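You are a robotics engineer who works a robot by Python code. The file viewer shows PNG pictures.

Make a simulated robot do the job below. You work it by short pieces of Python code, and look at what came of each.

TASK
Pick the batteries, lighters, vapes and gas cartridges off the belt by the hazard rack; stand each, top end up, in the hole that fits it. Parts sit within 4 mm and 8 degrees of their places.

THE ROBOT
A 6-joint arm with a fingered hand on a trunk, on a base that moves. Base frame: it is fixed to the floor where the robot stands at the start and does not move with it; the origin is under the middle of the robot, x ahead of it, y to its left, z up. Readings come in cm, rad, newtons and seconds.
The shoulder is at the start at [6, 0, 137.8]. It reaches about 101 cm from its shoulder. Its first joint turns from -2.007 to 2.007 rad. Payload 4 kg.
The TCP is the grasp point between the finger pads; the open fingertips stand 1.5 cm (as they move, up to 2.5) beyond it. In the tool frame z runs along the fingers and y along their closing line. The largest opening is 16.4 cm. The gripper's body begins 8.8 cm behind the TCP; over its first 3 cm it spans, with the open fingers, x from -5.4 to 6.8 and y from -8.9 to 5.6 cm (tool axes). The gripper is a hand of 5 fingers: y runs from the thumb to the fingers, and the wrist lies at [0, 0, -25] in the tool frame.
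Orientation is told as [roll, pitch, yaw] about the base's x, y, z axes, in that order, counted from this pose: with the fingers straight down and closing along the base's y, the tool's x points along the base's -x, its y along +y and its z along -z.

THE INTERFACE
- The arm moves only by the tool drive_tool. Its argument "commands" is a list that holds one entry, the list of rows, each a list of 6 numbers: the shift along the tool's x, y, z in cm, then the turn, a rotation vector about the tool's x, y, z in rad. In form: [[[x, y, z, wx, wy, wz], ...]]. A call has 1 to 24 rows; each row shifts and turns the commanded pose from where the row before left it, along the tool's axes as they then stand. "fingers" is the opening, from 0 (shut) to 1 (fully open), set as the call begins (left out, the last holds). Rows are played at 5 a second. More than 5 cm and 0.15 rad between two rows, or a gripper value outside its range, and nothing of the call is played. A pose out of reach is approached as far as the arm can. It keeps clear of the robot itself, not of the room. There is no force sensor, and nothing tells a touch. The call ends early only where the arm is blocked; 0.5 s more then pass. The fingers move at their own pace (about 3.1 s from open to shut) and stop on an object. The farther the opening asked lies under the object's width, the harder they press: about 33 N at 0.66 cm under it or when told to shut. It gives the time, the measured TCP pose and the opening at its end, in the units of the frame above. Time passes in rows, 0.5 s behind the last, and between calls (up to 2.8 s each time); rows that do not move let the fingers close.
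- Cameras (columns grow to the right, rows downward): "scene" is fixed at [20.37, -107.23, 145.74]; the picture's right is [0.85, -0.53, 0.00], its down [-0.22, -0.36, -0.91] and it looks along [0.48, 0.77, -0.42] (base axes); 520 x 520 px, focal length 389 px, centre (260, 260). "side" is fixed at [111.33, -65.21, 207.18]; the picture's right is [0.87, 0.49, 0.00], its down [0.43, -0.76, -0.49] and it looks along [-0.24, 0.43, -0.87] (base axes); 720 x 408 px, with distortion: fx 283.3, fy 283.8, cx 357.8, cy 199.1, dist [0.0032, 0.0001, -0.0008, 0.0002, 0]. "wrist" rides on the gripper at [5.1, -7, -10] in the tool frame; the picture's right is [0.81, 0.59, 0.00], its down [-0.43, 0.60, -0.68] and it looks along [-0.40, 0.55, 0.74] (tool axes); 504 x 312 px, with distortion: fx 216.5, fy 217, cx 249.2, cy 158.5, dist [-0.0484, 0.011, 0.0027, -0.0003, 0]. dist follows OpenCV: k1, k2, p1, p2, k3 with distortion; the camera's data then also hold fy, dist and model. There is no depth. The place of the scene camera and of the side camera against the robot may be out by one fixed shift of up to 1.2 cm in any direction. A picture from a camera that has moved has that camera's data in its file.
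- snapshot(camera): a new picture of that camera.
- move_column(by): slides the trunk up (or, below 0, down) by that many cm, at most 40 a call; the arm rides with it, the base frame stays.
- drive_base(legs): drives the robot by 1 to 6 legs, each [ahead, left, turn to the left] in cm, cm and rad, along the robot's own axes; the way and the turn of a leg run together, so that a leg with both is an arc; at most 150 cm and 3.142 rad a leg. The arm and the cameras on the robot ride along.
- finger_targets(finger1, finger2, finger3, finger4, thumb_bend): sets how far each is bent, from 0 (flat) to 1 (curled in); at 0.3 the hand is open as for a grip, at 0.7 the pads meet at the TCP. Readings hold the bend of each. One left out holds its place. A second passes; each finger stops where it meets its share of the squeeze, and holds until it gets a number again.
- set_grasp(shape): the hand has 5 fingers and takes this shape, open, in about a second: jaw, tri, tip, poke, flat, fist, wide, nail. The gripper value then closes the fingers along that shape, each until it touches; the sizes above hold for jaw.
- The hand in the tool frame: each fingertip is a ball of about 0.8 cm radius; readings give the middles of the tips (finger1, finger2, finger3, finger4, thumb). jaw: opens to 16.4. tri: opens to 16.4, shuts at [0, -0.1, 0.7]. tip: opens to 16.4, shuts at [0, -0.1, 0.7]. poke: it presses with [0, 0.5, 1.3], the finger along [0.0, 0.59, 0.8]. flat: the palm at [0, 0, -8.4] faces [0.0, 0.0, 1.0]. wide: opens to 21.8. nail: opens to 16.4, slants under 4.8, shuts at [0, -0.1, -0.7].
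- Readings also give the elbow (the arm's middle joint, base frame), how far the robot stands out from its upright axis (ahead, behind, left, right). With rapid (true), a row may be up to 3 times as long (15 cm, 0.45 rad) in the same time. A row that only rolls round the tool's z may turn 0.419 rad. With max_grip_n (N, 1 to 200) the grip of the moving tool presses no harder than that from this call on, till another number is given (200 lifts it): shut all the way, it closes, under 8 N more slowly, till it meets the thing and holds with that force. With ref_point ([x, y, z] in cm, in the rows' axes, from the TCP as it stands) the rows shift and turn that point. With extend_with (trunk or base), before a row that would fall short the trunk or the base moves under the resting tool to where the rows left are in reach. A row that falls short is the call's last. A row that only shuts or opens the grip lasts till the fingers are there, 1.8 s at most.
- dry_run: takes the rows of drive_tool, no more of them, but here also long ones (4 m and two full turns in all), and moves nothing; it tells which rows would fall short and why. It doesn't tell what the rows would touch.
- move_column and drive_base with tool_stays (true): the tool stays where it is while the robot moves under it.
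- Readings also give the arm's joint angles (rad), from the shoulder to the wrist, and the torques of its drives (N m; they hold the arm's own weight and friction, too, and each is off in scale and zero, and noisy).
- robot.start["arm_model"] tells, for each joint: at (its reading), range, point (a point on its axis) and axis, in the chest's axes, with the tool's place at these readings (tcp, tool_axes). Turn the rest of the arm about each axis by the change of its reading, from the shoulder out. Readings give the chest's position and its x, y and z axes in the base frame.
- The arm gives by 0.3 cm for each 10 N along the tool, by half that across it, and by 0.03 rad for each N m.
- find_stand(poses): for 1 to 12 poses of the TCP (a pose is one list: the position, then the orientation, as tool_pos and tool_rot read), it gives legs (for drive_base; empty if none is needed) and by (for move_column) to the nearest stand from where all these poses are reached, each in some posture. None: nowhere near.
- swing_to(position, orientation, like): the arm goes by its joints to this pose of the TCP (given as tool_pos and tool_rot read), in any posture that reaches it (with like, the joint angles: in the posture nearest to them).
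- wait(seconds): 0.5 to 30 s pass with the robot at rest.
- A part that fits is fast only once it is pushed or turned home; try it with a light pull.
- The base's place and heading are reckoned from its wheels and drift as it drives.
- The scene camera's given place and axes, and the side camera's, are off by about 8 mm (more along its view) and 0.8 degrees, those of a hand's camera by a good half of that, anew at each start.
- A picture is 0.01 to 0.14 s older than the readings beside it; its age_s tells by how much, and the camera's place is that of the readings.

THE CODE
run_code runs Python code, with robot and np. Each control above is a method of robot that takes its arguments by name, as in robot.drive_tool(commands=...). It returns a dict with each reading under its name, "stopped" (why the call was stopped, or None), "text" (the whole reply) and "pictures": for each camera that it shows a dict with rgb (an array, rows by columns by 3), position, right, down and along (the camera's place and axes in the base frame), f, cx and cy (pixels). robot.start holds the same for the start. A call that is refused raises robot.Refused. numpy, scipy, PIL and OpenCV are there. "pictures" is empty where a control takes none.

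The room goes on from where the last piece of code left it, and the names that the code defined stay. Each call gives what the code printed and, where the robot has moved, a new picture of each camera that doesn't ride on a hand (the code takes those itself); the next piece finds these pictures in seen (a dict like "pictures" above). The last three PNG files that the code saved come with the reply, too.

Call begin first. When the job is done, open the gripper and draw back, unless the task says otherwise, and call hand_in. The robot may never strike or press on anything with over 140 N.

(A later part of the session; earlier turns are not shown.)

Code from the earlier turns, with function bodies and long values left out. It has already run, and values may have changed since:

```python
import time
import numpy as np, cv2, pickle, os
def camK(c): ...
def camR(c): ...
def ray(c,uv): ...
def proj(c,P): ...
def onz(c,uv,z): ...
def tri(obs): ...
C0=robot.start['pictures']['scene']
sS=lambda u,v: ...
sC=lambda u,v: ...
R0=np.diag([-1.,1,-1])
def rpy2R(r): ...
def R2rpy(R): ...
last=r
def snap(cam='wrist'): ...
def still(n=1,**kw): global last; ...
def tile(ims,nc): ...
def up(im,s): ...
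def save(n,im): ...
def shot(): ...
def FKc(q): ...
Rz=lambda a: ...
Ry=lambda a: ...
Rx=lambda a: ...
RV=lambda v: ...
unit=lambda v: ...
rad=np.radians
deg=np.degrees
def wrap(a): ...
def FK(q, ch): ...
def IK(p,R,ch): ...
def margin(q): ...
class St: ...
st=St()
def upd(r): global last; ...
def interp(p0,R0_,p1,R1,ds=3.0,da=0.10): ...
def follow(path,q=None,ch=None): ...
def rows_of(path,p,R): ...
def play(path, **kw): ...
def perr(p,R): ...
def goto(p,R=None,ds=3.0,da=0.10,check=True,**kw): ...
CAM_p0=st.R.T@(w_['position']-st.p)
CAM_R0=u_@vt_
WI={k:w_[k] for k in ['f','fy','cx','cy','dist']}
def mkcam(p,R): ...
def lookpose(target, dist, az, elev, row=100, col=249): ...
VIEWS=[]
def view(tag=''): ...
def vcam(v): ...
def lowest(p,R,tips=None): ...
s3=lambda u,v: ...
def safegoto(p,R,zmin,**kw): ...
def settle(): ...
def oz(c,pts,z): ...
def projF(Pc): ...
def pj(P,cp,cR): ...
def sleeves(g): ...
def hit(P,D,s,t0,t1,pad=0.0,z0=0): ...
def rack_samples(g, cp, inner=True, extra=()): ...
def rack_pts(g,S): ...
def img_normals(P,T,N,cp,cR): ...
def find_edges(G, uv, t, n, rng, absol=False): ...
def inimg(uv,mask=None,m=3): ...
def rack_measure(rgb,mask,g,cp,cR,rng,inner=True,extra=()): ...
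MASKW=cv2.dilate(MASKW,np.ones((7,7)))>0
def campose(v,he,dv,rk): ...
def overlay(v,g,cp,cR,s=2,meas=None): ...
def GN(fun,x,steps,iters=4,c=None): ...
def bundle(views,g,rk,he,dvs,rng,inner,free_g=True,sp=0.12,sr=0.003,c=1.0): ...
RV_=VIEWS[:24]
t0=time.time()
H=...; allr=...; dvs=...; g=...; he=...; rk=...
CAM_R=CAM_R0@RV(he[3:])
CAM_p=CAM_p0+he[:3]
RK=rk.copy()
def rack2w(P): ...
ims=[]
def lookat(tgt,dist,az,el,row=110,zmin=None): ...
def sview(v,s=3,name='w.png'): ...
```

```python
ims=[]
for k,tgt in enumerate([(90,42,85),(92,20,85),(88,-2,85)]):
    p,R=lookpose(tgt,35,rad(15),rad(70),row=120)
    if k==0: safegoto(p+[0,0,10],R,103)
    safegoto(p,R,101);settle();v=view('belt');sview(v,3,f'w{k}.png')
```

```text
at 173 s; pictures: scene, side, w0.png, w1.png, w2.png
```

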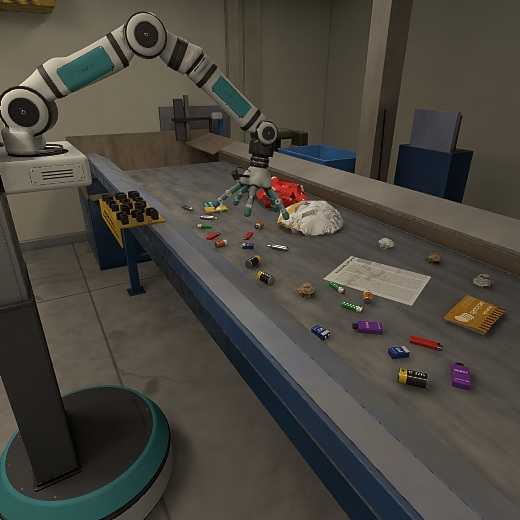

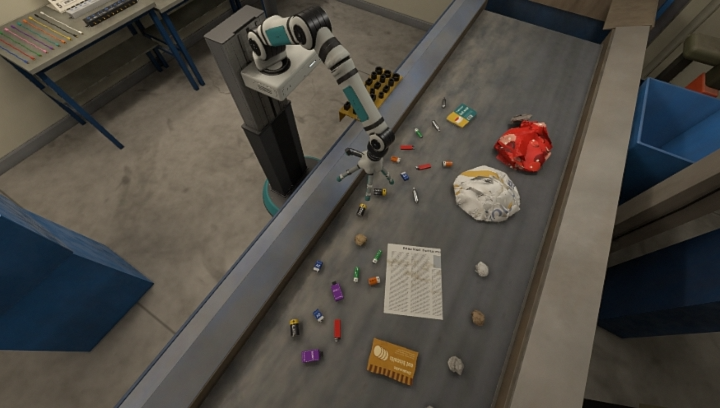

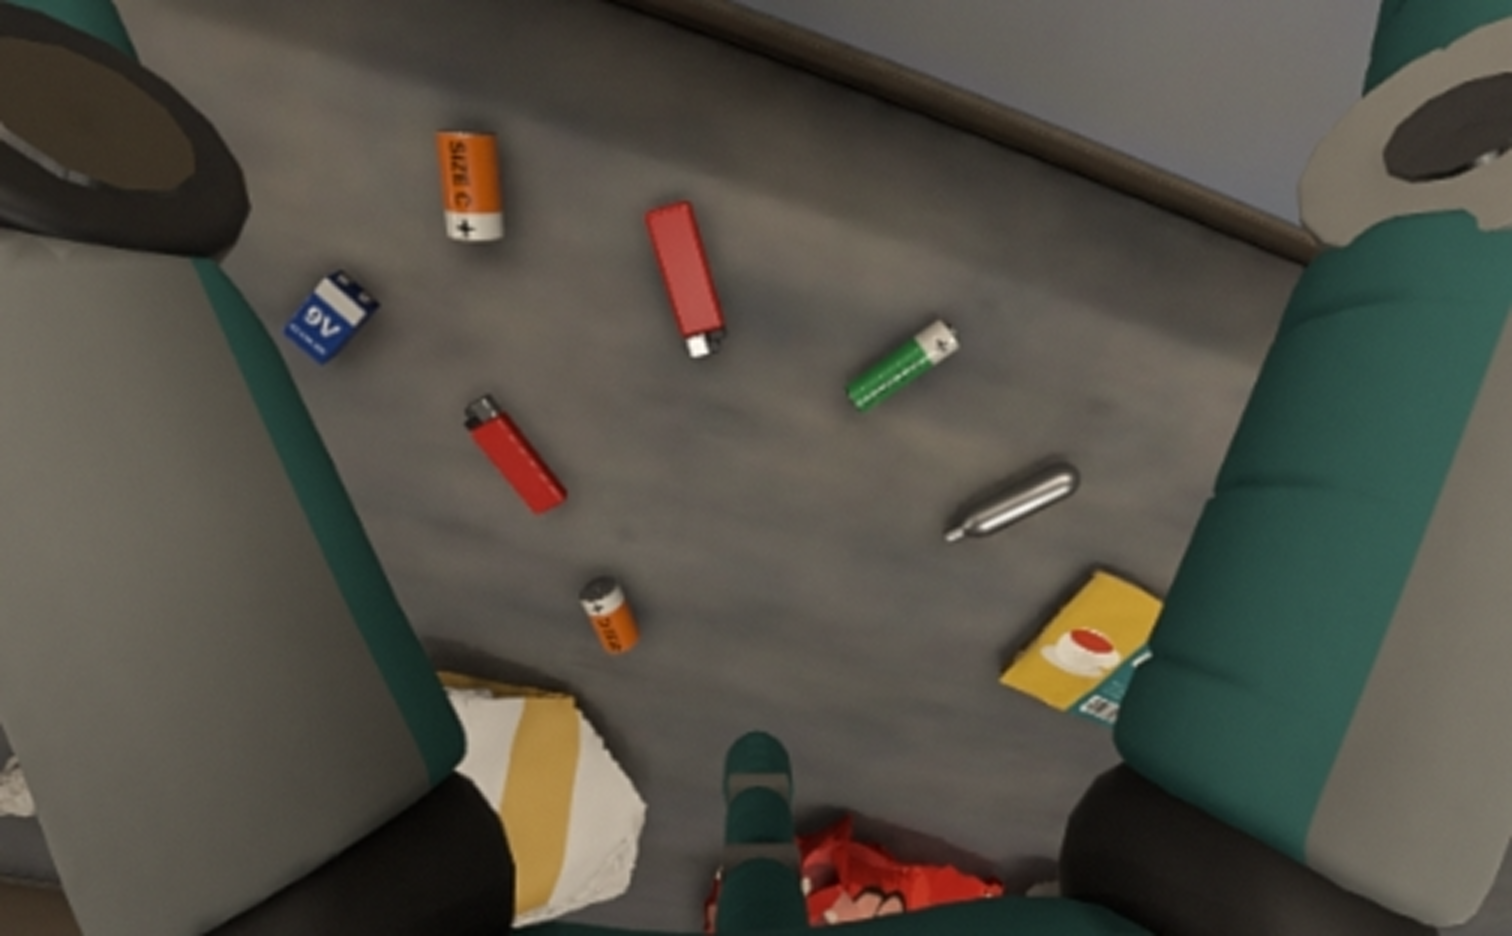

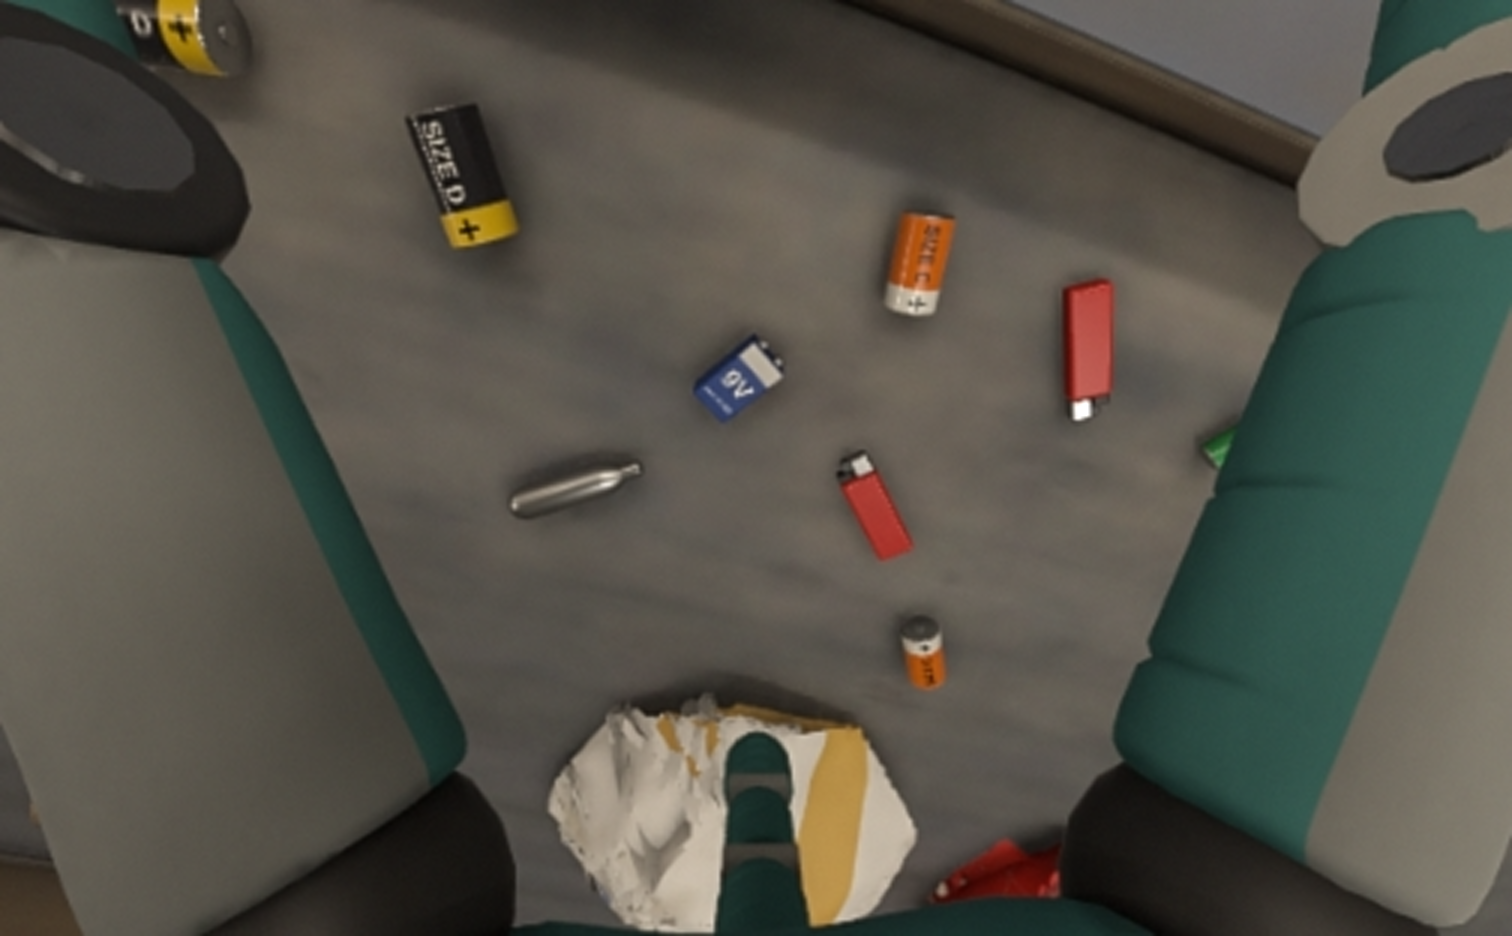

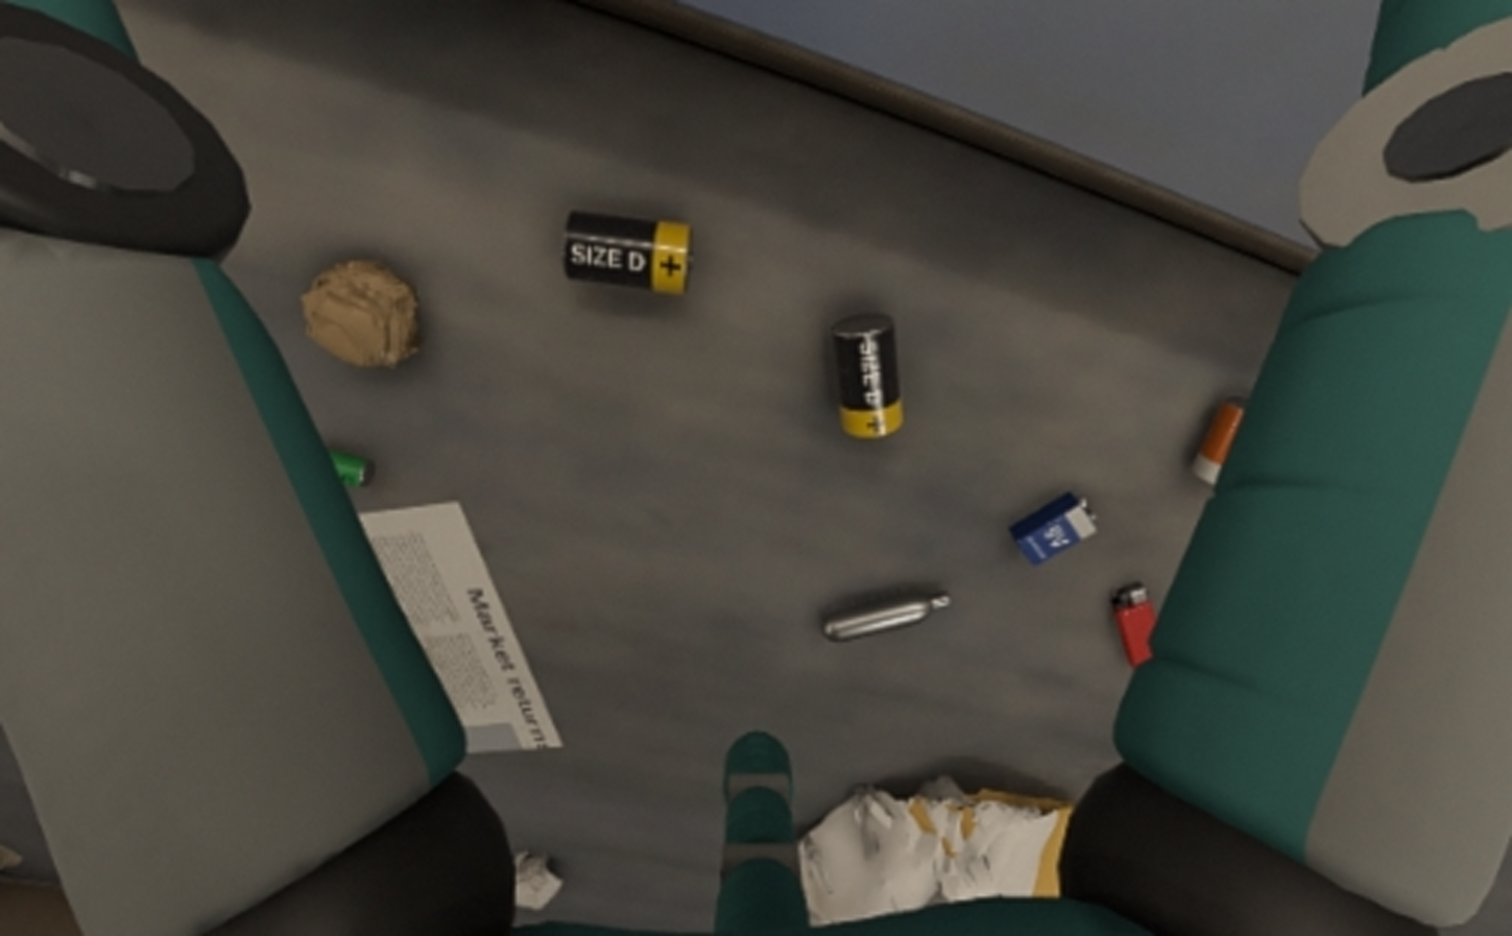

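```python
goto(st.p+[0,0,15])
goto([52,-38,126],Rz(rad(-32+90))@R0 if False else Rz(rad(-32))@R0)
ws=[];cs=[]
def handshot(s=5,w=45):
    c=snap('scene');u=proj(c,st.p-5*st.R[:,2]).round().astype(int)
    cs.append(up(c['rgb'][max(0,u[1]-w):u[1]+w,u[0]-w:u[0]+w],s));ws.append(snap()['rgb']);return c
def ft(wait=1.0,**kw):
    upd(robot.finger_targets(**kw))
    if wait: upd(robot.wait(seconds=wait))
    return last
def pr(n=''): print(n,last['t'],last['shape'],last['bend'],last['fingertips'])
upd(robot.set_grasp(shape='jaw'));upd(robot.wait(seconds=1.5))
upd(robot.set_grasp(shape='poke'));upd(robot.wait(seconds=2));pr('poke');HC=[handshot()]
ft(finger1=0.5,finger4=0.5);pr();HC.append(handshot())
ft(thumb_bend=1.0);pr();HC.append(handshot())
ft(finger1=0.62,finger4=0.62);pr();HC.append(handshot())
goto(st.p,Rz(rad(58))@R0);settle();HC.append(handshot())
ft(finger1=0.55,finger4=0.55);pr();HC.append(handshot())
save('w.png',tile(ws,3));save('c.png',tile(cs,3))
```

```text
poke 185.0 poke [0.75, 0.75, 0.76, 0.76, 0.84] [[2.58, -0.81, -3.1], [1.58, 2.19, -3.14], [-1.54, 2.08, -3.24], [-2.66, -0.97, -3.22], [-0.03, -0.04, 0.69]]
 187.3 fingers [0.55, 0.75, 0.76, 0.56, 0.84] [[3.91, -1.25, 0.16], [1.58, 2.19, -3.14], [-1.54, 2.08, -3.24], [-3.87, -1.29, 0.07], [-0.03, -0.04, 0.69]]
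 189.2 fingers [0.5, 0.75, 0.76, 0.5, 0.99] [[4.57, -1.42, 0.58], [1.58, 2.19, -3.14], [-1.54, 2.08, -3.24], [-4.53, -1.5, 0.68], [0.02, 2.78, -3.98]]
 191.1 fingers [0.62, 0.75, 0.76, 0.62, 1.0] [[2.34, -0.8, 0.69], [1.58, 2.19, -3.14], [-1.54, 2.08, -3.24], [-2.34, -0.69, 0.59], [0.02, 2.78, -3.98]]
Traceback (most recent call last):
  File "code18", line 18, in <module>
    goto(st.p,Rz(rad(58))@R0);settle();HC.append(handshot())
    ~~~~^^^^^^^^^^^^^^^^^^^^^
RuntimeError: path infeasible m=-0.70 jump=0.10
at 191 s; pictures: scene, side
```

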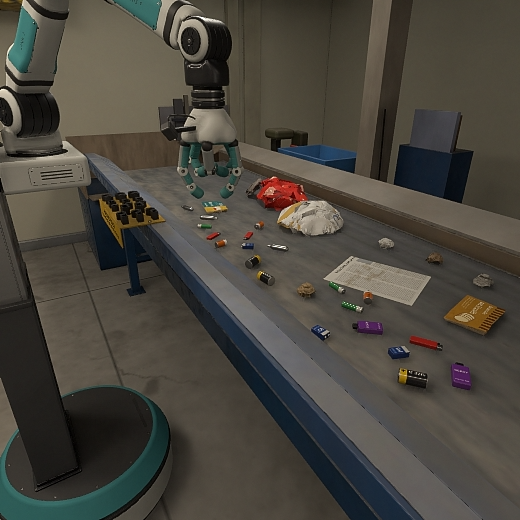

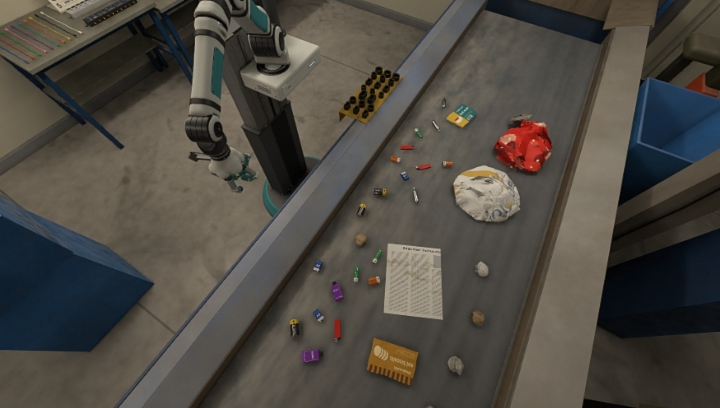

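```python
goto(st.p,Rz(rad(-122))@R0);settle();HC.append(handshot());HP=[(st.p.copy(),st.R.copy())]
ft(finger1=0.55,finger4=0.55);pr();HC.append(handshot())
save('w.png',tile(ws,3));save('c.png',tile(cs,3))
```

```text
197.1 fingers [0.55, 0.75, 0.76, 0.55, 1.0] [[3.66, -1.17, 0.71], [1.58, 2.19, -3.14], [-1.54, 2.08, -3.24], [-3.7, -1.23, 0.53], [0.02, 2.78, -3.98]]
at 197 s; pictures: scene, side, w.png, c.png
```

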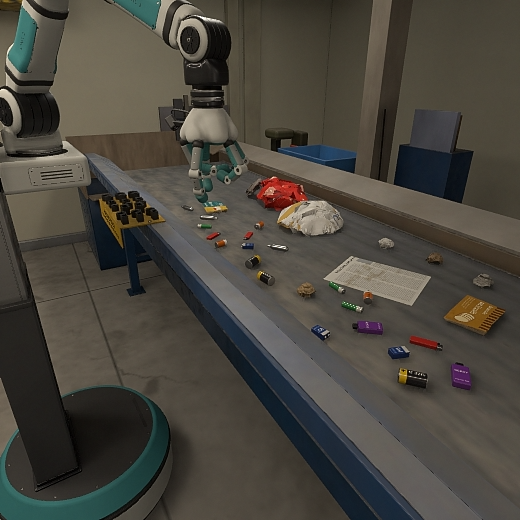

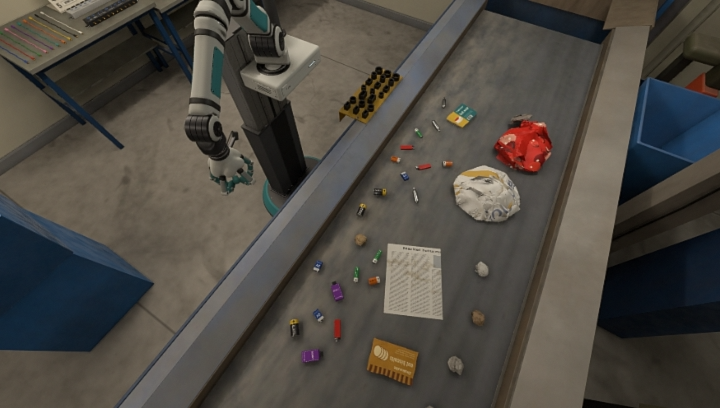

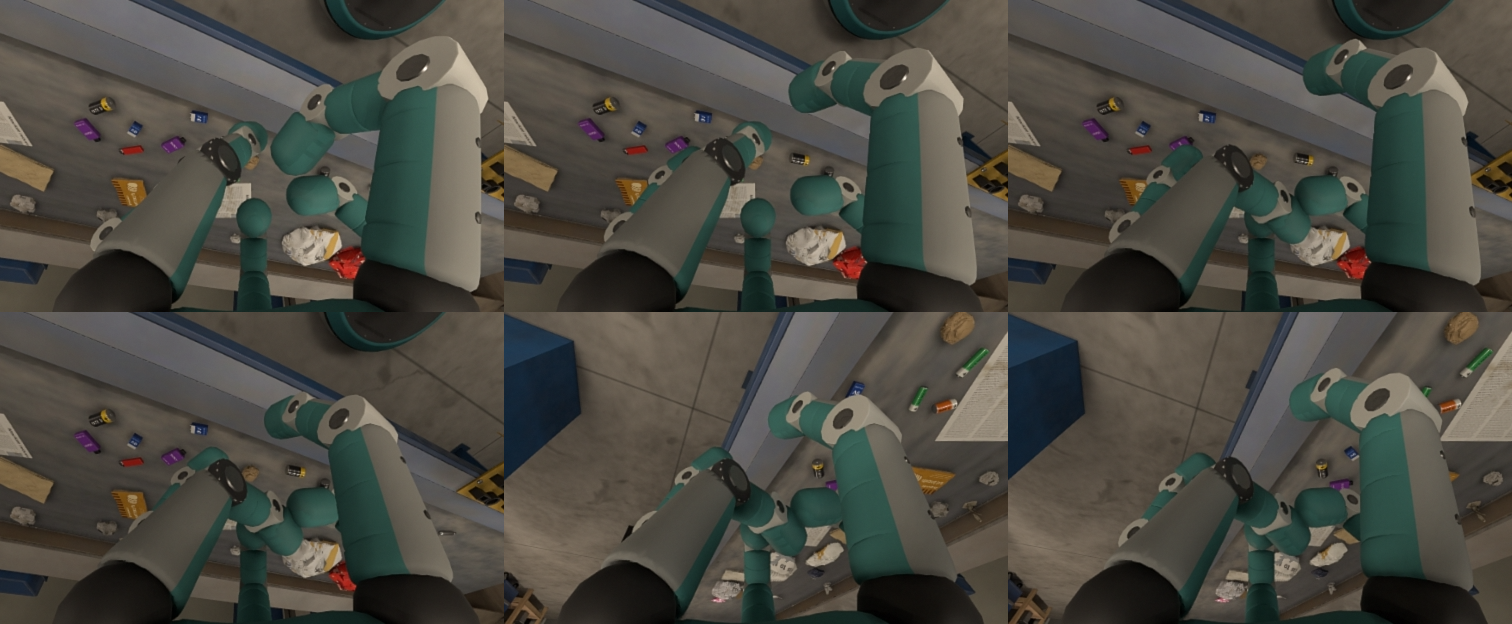

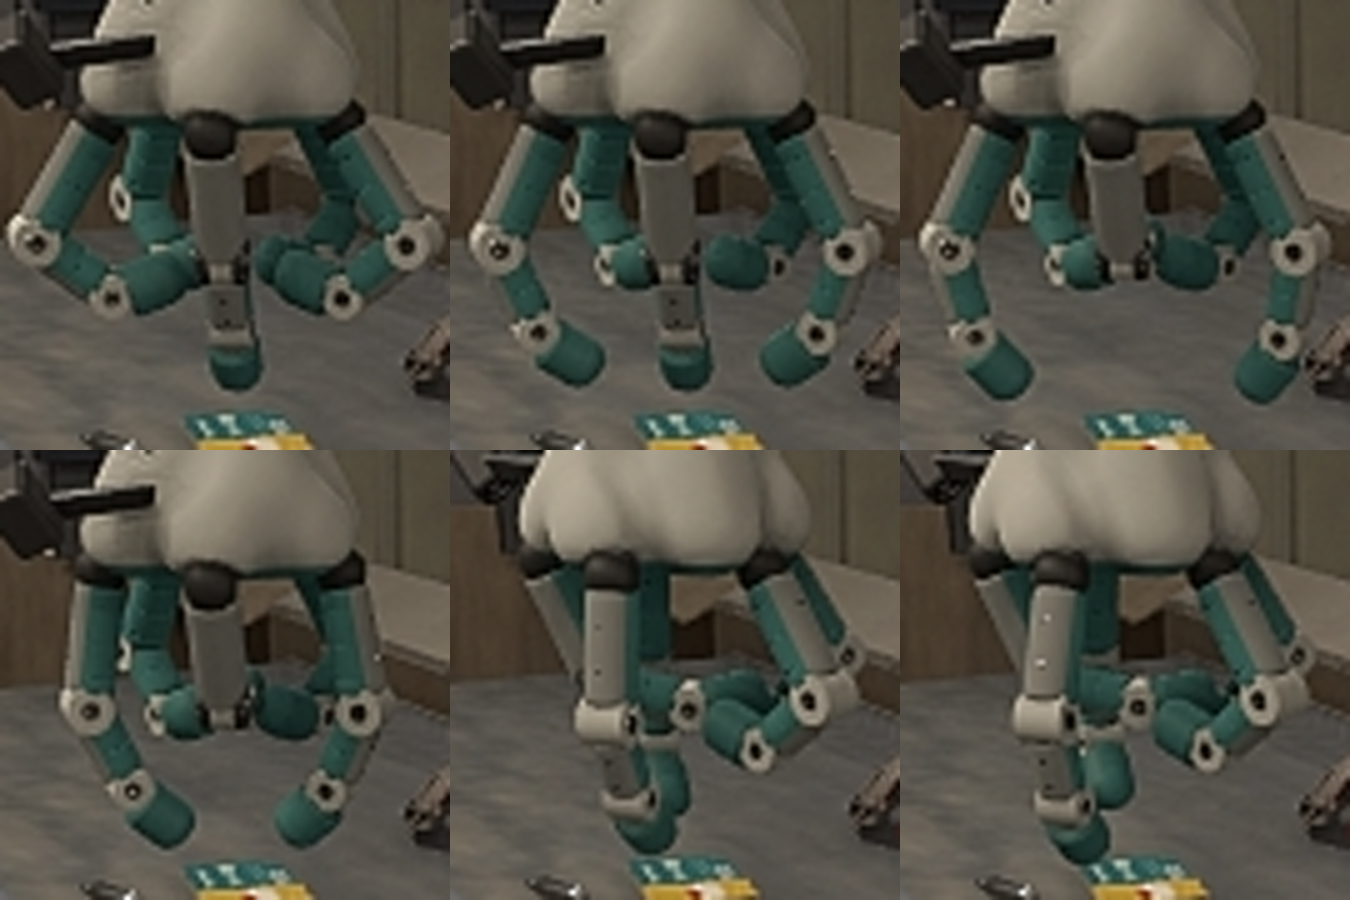

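```python
ct=mkcam(np.zeros(3),np.eye(3))
FANG=rad([-18,54,126,198,270])
def onfinger(uv,k,off):
    e=np.array([np.cos(FANG[k]),np.sin(FANG[k]),0]);n=np.array([-e[1],e[0],0])
    n=n*np.sign(n@CAM_p);v=ray(ct,uv);t=(off-n@CAM_p)/(n@v);P=CAM_p+t*v;return np.array([P@e,P[2]])
for nm,a,b in [('.62',(340,106),(293,93)),('.55',(368,91),(317,73)),('.5',(389,76),(330,57)),('poke',(413,67),(315,101))]:
    for off in (0.8,1.0): print(nm,off,onfinger(a,0,off),onfinger(b,0,off*.85))
print('thumb',onfinger((231,168),4,1.0),onfinger((274,195),4,.85))
im=up(ws[3],3).copy()
for t in [[2.34,-0.76,0.68],[-2.34,-0.76,0.68],[1.58,2.19,-3.17],[-1.56,2.15,-3.2],[0,2.78,-3.98]]:
    u=proj(ct,t);d=np.linalg.norm(np.array(t)-CAM_p);cv2.circle(im,tuple(np.round((u+.5)*3-.5).astype(int)),int(0.8/d*217*3),(255,0,0),1)
save('w.png',im)
```

```text
.62 0.8 [ 5.509 -3.876] [ 4.036 -0.475]
.62 1.0 [ 5.559 -4.154] [ 4.135 -0.837]
.55 0.8 [ 6.345 -4.23 ] [ 5.4   -0.876]
.55 1.0 [ 6.356 -4.492] [ 5.445 -1.222]
.5 0.8 [ 6.934 -4.334] [ 6.152 -0.739]
.5 1.0 [ 6.917 -4.591] [ 6.168 -1.091]
poke 0.8 [ 7.388 -4.674] [ 4.813 -2.395]
poke 1.0 [ 7.349 -4.914] [ 4.882 -2.682]
thumb [ 2.838 -4.528] [-0.39  -3.652]
at 197 s; pictures: w.png
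```

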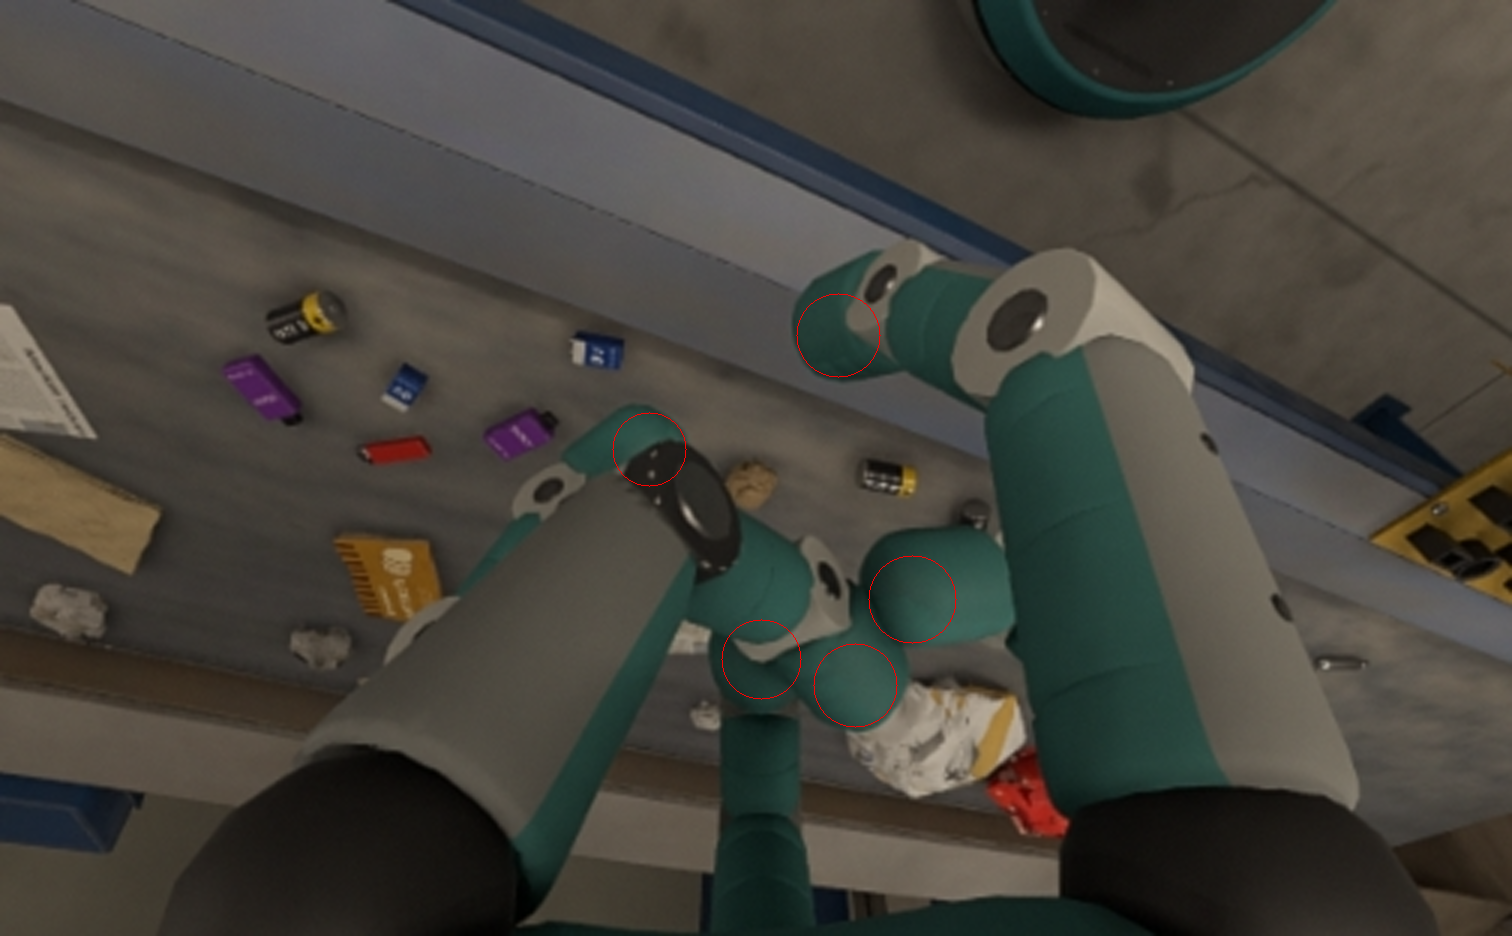

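```python
lib4 = r'''
from scipy.spatial import ConvexHull
def chain(k,tip):
    e=np.array([np.cos(FANG[k]),np.sin(FANG[k]),0]);r=tip@e;z=tip[2];ez=np.array([0,0,1.])
    if r<0: m,d=(2.8,-4.2),(-.4,-3.5)
    elif z<-2.2: m,d=(7.4,-4.7),(4.8,-2.4)
    else:
        rs=[0.8,2.46,3.85,4.8,9,11.8]
        m=(np.interp(r,rs,[3.9,5.5,6.35,6.9,7.5,8.3]),np.interp(r,rs,[-3.8,-3.9,-4.15,-4.3,-4.6,-5.2]))
        d=(np.interp(r,rs,[2.3,4.0,5.35,6.15,8.8,10.5]),np.interp(r,rs,[-.5,-.5,-.75,-.75,-1.3,-2.7]))
    return [4.7*e-9*ez,m[0]*e+m[1]*ez,d[0]*e+d[1]*ez,np.array(tip,float)]
def hand_spheres(tips,body=True):
    out=[]
    for k in range(5):
        c=chain(k,np.array(tips[k],float));rr=[1.25,1.15,1.05,0.85]
        for a in range(3):
            for t in np.linspace(0,1,[6,4,3][a],endpoint=False): out.append(np.r_[c[a]+(c[a+1]-c[a])*t,rr[a]+(rr[a+1]-rr[a])*t,k,a])
        out.append(np.r_[c[3],rr[3],k,3])
    if body:
        for k in range(10): out.append([3.8*np.cos(k*.628),3.8*np.sin(k*.628),-11.2,2.2,5,0])
        for z,r_ in [(-13,4.6),(-16,3.6),(-19,4.2),(-22,5.2),(-25,6.0)]: out.append([0,0,z,r_,5,0])
        out.append([5.5,-7.7,-10.8,2.3,6,0]);out.append([3.8,-5.2,-12.5,1.5,6,0])
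    return np.array(out,float)
_uu,_vv=np.meshgrid(np.arange(504.),np.arange(312.))
_K,_d=camK(WI);_n=cv2.undistortPoints(np.stack([_uu,_vv],-1).reshape(-1,1,2),_K,_d).reshape(-1,2)
PIXD=np.c_[_n,np.ones(len(_n))];PIXD/=np.linalg.norm(PIXD,axis=1)[:,None];PIXD=PIXD.astype(np.float32)
def hand_mask(tips,pad=0.15,skip=()):
    if np.hypot(*tips[0][:2])>11 and np.hypot(*tips[4][:2])>11: return MASKW
    S=hand_spheres(tips,False);S=S[[ (int(s[4]),int(s[5])) not in skip for s in S]];C=(S[:,:3]-CAM_p)@CAM_R;D=np.linalg.norm(C,axis=1)
    ca=np.cos(np.arcsin(np.clip((S[:,3]+pad)/D,0,.99))).astype(np.float32)
    m=((PIXD@(C/D[:,None]).T.astype(np.float32))>ca).any(1).reshape(312,504);m[296:]=True
    return m
def ring(a,b,z,n=48): 
    t=np.linspace(0,2*np.pi,n,endpoint=False);return np.c_[a*np.cos(t),b*np.sin(t),np.full(n,z)]
def rrect(a,b,z,c):
    o=[]
    for k,(sx,sy) in enumerate([(1,1),(-1,1),(-1,-1),(1,-1)]):
        for t in np.linspace(0,np.pi/2,4)+k*np.pi/2: o.append((sx*(a-c)+c*np.cos(t),sy*(b-c)+c*np.sin(t),z))
    return np.array(o)
DIM={'C':[1.3,1.3,4.85],'D':[1.66,1.66,5.95],'grn':[.92,.92,6.4],'9V':[1.3,.85,4.5],'lig':[1.15,.58,6.7],'vap':[1.9,.9,6.5],'gas':[1.1,1.1,8.8]}
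DIM={k:np.array(v) for k,v in DIM.items()}
ROUND=('C','D','grn','gas');ROW={'lig':0,'C':1,'vap':2,'grn':3,'9V':4,'gas':5,'D':6}
CR={'9V':.12,'lig':.12,'vap':.15}
def parts(k,d):
    a,b,L=d
    if k=='gas':
        t=np.linspace(0,np.pi/2,9)
        body=[ring(max(a*np.sin(x),1e-3),max(a*np.sin(x),1e-3),a-a*np.cos(x),32) for x in t]+[ring(a*np.cos(x),a*np.cos(x),L-2.3+a*np.sin(x)*1.2,32) for x in t[:-2]]
        return [np.vstack(body),np.vstack([ring(.46,.46,L-1.4,24),ring(.46,.46,L,24)])]
    if k in ROUND: return [np.vstack([ring(a-.05,a-.05,0),ring(a,a,.05),ring(a,a,L-.05),ring(a-.05,a-.05,L)])]
    c=CR[k];body=np.vstack([rrect(a-.04,b-.04,0,c),rrect(a,b,.05,c),rrect(a,b,L-.05,c),rrect(a-.04,b-.04,L,c)])
    ex={'9V':(.95,.4,.35),'lig':(1.1,.52,1.3),'vap':(1.3,.55,1.1)}[k]
    return [body,np.vstack([rrect(ex[0],ex[1],L,.05),rrect(ex[0],ex[1],L+ex[2],.05)])]
def item_samples(k,d,cp,cR,step=3.0):
    # camera pose in the item frame -> (i,j,t) on vertex list
    PP=parts(k,d);V=np.vstack(PP);Pc=(V-cp)@cR;xy=Pc[:,:2]/Pc[:,2:]*217;o=0;HS=[]
    for P in PP: h=ConvexHull(xy[o:o+len(P)]);HS.append((h.vertices+o,h.equations));o+=len(P)
    I=[];N=[]
    for pi,(hv,eq) in enumerate(HS):
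        if pi>0 and k!='gas': continue
        a=hv;b=np.roll(hv,-1);ln=np.linalg.norm(xy[b]-xy[a],axis=1);cs=np.r_[0,np.cumsum(ln)]
        s=np.arange(step/2,cs[-1],step);e=np.searchsorted(cs,s)-1;t=(s-cs[e])/ln[e]
        za,zb=Pc[a[e],2],Pc[b[e],2];t3=t*za/(t*za+(1-t)*zb)
        q=xy[a[e]]+(xy[b[e]]-xy[a[e]])*t[:,None];ok=np.ones(len(s),bool)
        for pj_,(hv2,eq2) in enumerate(HS):
            if pj_!=pi: ok&=(q@eq2[:,:2].T+eq2[:,2]).max(1)>1.0
        I.append(np.c_[a[e],b[e],t3][ok])
    return np.vstack(I)
def item_pts(k,d,I,dt=0):
    V=np.vstack(parts(k,d));a=V[I[:,0].astype(int)];b=V[I[:,1].astype(int)]
    return a+(b-a)*I[:,2:3]+dt*(b-a)/np.linalg.norm(b-a,axis=1)[:,None]
def item_edges(k,d,cp,cR,mask,step=3.0):
    I=item_samples(k,d,cp,cR,step);uv=pj(item_pts(k,d,I),cp,cR);t=pj(item_pts(k,d,I,.01),cp,cR)-uv;t/=np.linalg.norm(t,axis=1)[:,None]+1e-12
    n=np.c_[t[:,1],-t[:,0]];ok=inimg(uv,mask);return I[ok],uv[ok],t[ok],n[ok]
def item_measure(rgb,mask,k,d,cp,cR,rng,thr=10):
    I,uv,t,n=item_edges(k,d,cp,cR,mask)
    if len(I)==0: return I,uv,n
    m,b=find_edges(np.sqrt(rgb.astype(float)*100)*1.6,uv,t,n,rng,True);ok=b>thr
    return I[ok],m[ok],n[ok]
def belt_pose(k,d,x,zb):
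    ez=np.array([np.cos(x[2]),np.sin(x[2]),0]);ey=np.array([0,0,1.]);R=np.c_[np.cross(ey,ez),ey,ez]
    return np.array([x[0],x[1],zb+(d[0] if k in ROUND else d[1])])-ez*d[2]/2,R
def cam_in(v,po,Ro,dv=np.zeros(6)):
    Rt=RV(dv[3:])@v['R'];return Ro.T@(v['p']+dv[:3]+Rt@CAM_p-po),Ro.T@Rt@CAM_R
def vmask(v):
    if 'mask' not in v: v['mask']=hand_mask(v['tips'])
    return v['mask']
def draw_item(im,s,k,d,cp,cR,col=(0,255,255),off=(0,0)):
    I=item_samples(k,d,cp,cR,3)
    for u in pj(item_pts(k,d,I),cp,cR): cv2.circle(im,tuple(np.round(((u-off+.5)*s-.5)*8).astype(int)),8,col,-1,cv2.LINE_AA,3)
def crop_item(v,k,d,cp,cR,w=40,s=4):
    u=pj(np.array([0,0,d[2]/2]),cp,cR);o=np.clip(np.round(u-w).astype(int),0,[504-2*w,312-2*w])
    im=up(v['rgb'][o[1]:o[1]+2*w,o[0]:o[0]+2*w],s).copy();draw_item(im,s,k,d,cp,cR,off=o);return im
def kind(n): return n.rstrip('0123456789') if not n.startswith('9V') else '9V'
'''
exec(lib4)
va,vb,vc=VIEWS[-3:]
ZB=84.0
def click(v,bot,top,k):
    z=ZB+DIM[k][1];a=onz(vcam(v),s3(*bot),z);b=onz(vcam(v),s3(*top),z);u=unit(b-a);c=a+u*DIM[k][2]/2
    return np.array([c[0],c[1],np.arctan2(u[1],u[0])])
for n,o in {'9V1':[(va,(322,320)),(vb,(738,383)),(vc,(1057,540))],'lig2':[(va,(516,468)),(vb,(880,516))],'gasneck':[(vb,(639,468)),(vc,(947,600))],'D+':[(vb,(469,230)),(vc,(874,426))]}.items():
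    print(n,tri([(vcam(v),s3(*u)) for v,u in o]))
m=hand_mask(np.array([[2.34,-0.76,0.68],[1.58,2.19,-3.17],[-1.56,2.15,-3.2],[-2.34,-0.76,0.68],[0,2.78,-3.98]]))
im=ws[3].copy();im[m]=im[m]//2+np.array([60,0,0],np.uint8);save('w.png',up(im,2))
```

```text
9V1 (array([93.891, 19.762, 84.703]), [np.float64(1.126117981471107), np.float64(0.4447945779604883), np.float64(1.320725017084459)])
lig2 (array([100.237,  30.558,  84.387]), [np.float64(0.3695895986166953), np.float64(0.35270636719791654)])
gasneck (array([100.962,  15.464,  84.017]), [np.float64(0.24676881271252774), np.float64(0.21879514517869514)])
D+ (array([89.141,  5.398, 85.993]), [np.float64(0.5825842377833228), np.float64(0.5091354109548079)])
at 197 s; pictures: w.png
```

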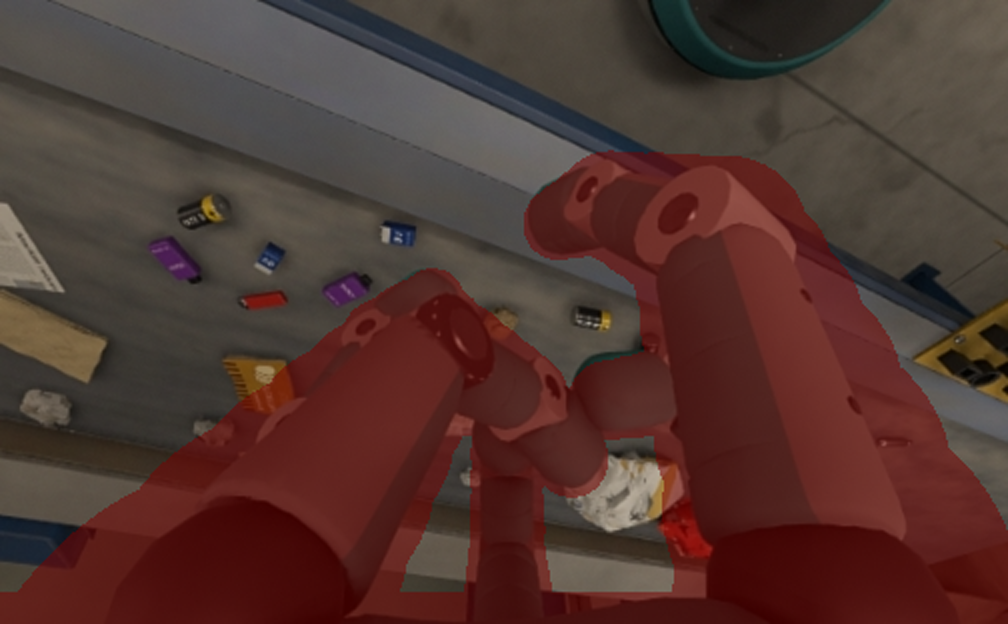

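```python
ZB=83.0
def w2rack(P): return (np.array(P,float)-RK[:3])@RV(RK[3:])
def lineplane(v,a,b):
    c=vcam(v);n=np.cross(ray(c,s3(*a)),ray(c,s3(*b)))@RV(RK[3:]);p=w2rack(c['position']);n=unit(n);return n,n@p
def lineint(obs):
    A=[];b=[]
    for o in obs: n,d=lineplane(*o);A.append([n[0],n[2]]);b.append(d);print('  ny',n[1].round(3))
    return np.linalg.lstsq(np.array(A),np.array(b),rcond=None)[0]
print('belt line',w2rack(onz(vcam(va),[s3(605,0),s3(1310,265)],ZB)))
print('slant low',lineint([(va,(710,0),(1300,225)),(VIEWS[0],(150,0),(660,890)),(VIEWS[2],(135,0),(670,900))]))
print('near edge',w2rack(onz(vcam(VIEWS[0]),[s3(525,0),s3(578,130)],96.4)))
lib5 = r'''
def hand_mask(tips,skip=()):
    if np.hypot(*tips[0][:2])>11 and np.hypot(*tips[4][:2])>11: return MASKW
    S=hand_spheres(tips,False);S=S[[ (int(s[4]),int(s[5])) not in skip for s in S]];C=(S[:,:3]-CAM_p)@CAM_R;D=np.linalg.norm(C,axis=1)
    pad=np.array([0.0,0.05,0.2,0.33])[S[:,5].astype(int)]
    ca=np.cos(np.arcsin(np.clip((S[:,3]+pad)/D,0,.99))).astype(np.float32)
    m=((PIXD@(C/D[:,None]).T.astype(np.float32))>ca).any(1).reshape(312,504);m[296:]=True
    return m
def gradimg(v):
    if 'grad' not in v:
        f=cv2.GaussianBlur(np.sqrt(v['rgb'].astype(np.float32)*100)*1.6,(0,0),1.0)
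        v['grad']=(cv2.Sobel(f,cv2.CV_32F,1,0)/8,cv2.Sobel(f,cv2.CV_32F,0,1)/8)
    return v['grad']
def coarse(v,k,x,zb,span=1.5,dyaw=0.15,step=0.15):
    d=DIM[k];gx,gy=gradimg(v);mk=vmask(v);best=(-1,None)
    for a in np.arange(-dyaw,dyaw+1e-6,0.05):
        x1=x+[0,0,a];po,Ro=belt_pose(k,d,x1,zb);cp,cR=cam_in(v,po,Ro)
        I,uv,t,n=item_edges(k,d,cp,cR,None)
        if len(I)<10: continue
        P=item_pts(k,d,I);g1=np.arange(-span,span+1e-6,step);O=np.stack(np.meshgrid(g1,g1),-1).reshape(-1,2)
        U=pj(P[None]+(np.c_[O,np.zeros(len(O))]@Ro)[:,None],cp,cR);ij=np.clip(np.round(U).astype(int),0,[503,311])
        gn=np.linalg.norm(gx[ij[...,1],ij[...,0]]*n[None,:,0,None]+gy[ij[...,1],ij[...,0]]*n[None,:,1,None],axis=2)
        sc=np.where(mk[ij[...,1],ij[...,0]],5,np.minimum(gn,14)).mean(1);j=np.argmax(sc)
        if sc[j]>best[0]: best=(sc[j],x1+np.r_[O[j],0])
    return best
def fit_belt(views,k,x,zb,d=None,sd=1e-3,sz=1e-3,rngs=(3,2,1.5),sp=0.08,sr=0.0015):
    d=DIM[k].copy() if d is None else d;y=np.r_[x,zb,d,np.zeros(6*len(views))];y0=y.copy()
    sg=np.r_[3,3,.5,sz,sd,sd,sd*2,np.tile([sp]*3+[sr]*3,len(views))]
    for rng in rngs:
        M=[item_measure(v['rgb'],vmask(v),k,y[4:7],*cam_in(v,*belt_pose(k,y[4:7],y[:3],y[3]),y[7+6*i:13+6*i]),rng) for i,v in enumerate(views)]
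        def fun(y):
            po,Ro=belt_pose(k,y[4:7],y[:3],y[3])
            r=[((pj(item_pts(k,y[4:7],I),*cam_in(v,po,Ro,y[7+6*i:13+6*i]))-m)*n).sum(1) for i,(v,(I,m,n)) in enumerate(zip(views,M)) if len(I)]
            r=np.concatenate(r);return np.r_[r,(y-y0)/sg],np.r_[np.ones(len(r),bool),np.zeros(len(y),bool)]
        y,H=GN(fun,y,np.full(len(y),1e-4),3,c=rng/3)
    r,rb=fun(y)
    return dict(x=y[:3],zb=y[3],d=y[4:7],dv=y[7:].reshape(-1,6),med=np.median(np.abs(r[rb])),n=[len(m[0]) for m in M],sd=np.sqrt(np.diag(np.linalg.inv(H)))[:7])
def fit_crops(views,k,f,w=40,s=4):
    return [crop_item(v,k,f['d'],*cam_in(v,*belt_pose(k,f['d'],f['x'],f['zb']),dv),w,s) for v,dv in zip(views,f['dv'])]
'''
exec(lib5)
IT={}
for n,v,b,t,vs in [('C1',va,(466,131),(475,240),[va,vb]),('lig1',va,(668,207),(704,335),[va,vb]),('grn1',va,(852,402),(953,333),[va]),('gas2',va,(1078,473),(947,538),[va]),
   ('lig2',va,(553,503),(486,424),[va,vb]),('C2',va,(622,645),(600,588),[va,vb]),('9V1',vb,(708,403),(768,356),[va,vb,vc]),('gas3',vb,(511,508),(641,468),[vb,vc]),('D1',vb,(441,110),(486,243),[vb,vc]),('D2',vc,(565,244),(690,258),[vc])]:
    k=kind(n);x=click(v,b,t,k);sc,x=coarse(v,k,x,ZB,1.0)
    f=fit_belt(vs,k,x,ZB,sd=0.15,sz=0.5 if len(vs)>1 else 0.01);IT[n]=f['x'];f['views']=vs
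    print(n,round(sc,1),f['x'][:2],deg(f['x'][2]).round(),'zb',f['zb'].round(2),f['d'],f['med'].round(2),f['n'],f['sd'][3].round(2))
    if n=='C1': ims=[]
    ims+=fit_crops(vs,k,f,32,4)
save('w.png',tile(ims,6))
```

```text
belt line [[ 20.226 -20.43  -13.697]
 [ 20.159  17.955 -13.725]]
  ny 0.007
  ny 0.002
  ny 0.02
slant low [19.47  -6.838]
near edge [[  2.838 -26.085  -0.32 ]
 [  2.718 -21.706  -0.324]]
C1 13.7 [85.288 26.975] 10.0 zb 83.02 [1.263 1.3   4.552] 0.14 [37, 33] 0.2
lig1 14.0 [86.814 37.88 ] 29.0 zb 83.2 [0.934 0.552 6.701] 0.11 [33, 21] 0.25
grn1 12.5 [88.63  50.278] 140.0 zb 83.0 [0.822 0.92  6.347] 0.46 [33] 0.01
gas2 12.5 [94.804 59.872] -43.0 zb 83.0 [1.198 1.1   8.709] 0.17 [36] 0.01
lig2 14.0 [100.445  30.513] -137.0 zb 83.13 [1.189 0.446 6.7  ] 0.22 [29, 23] 0.25
C2 13.3 [110.193  37.662] -149.0 zb 83.04 [1.232 1.3   4.616] 0.24 [23, 21] 0.24
9V1 12.5 [93.967 19.723] 145.0 zb 82.91 [1.247 0.818 4.393] 0.09 [16, 20, 22] 0.17
gas3 10.9 [102.721  11.561] 124.0 zb 82.74 [1.229 1.1   8.738] 0.26 [33, 31] 0.25
D1 13.3 [87.085  4.472] 25.0 zb 82.8 [1.617 1.66  5.773] 0.24 [43, 37] 0.2
D2 13.0 [83.99 -9.2 ] 97.0 zb 83.0 [1.604 1.66  5.576] 0.14 [41] 0.01
at 197 s; pictures: w.png
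```

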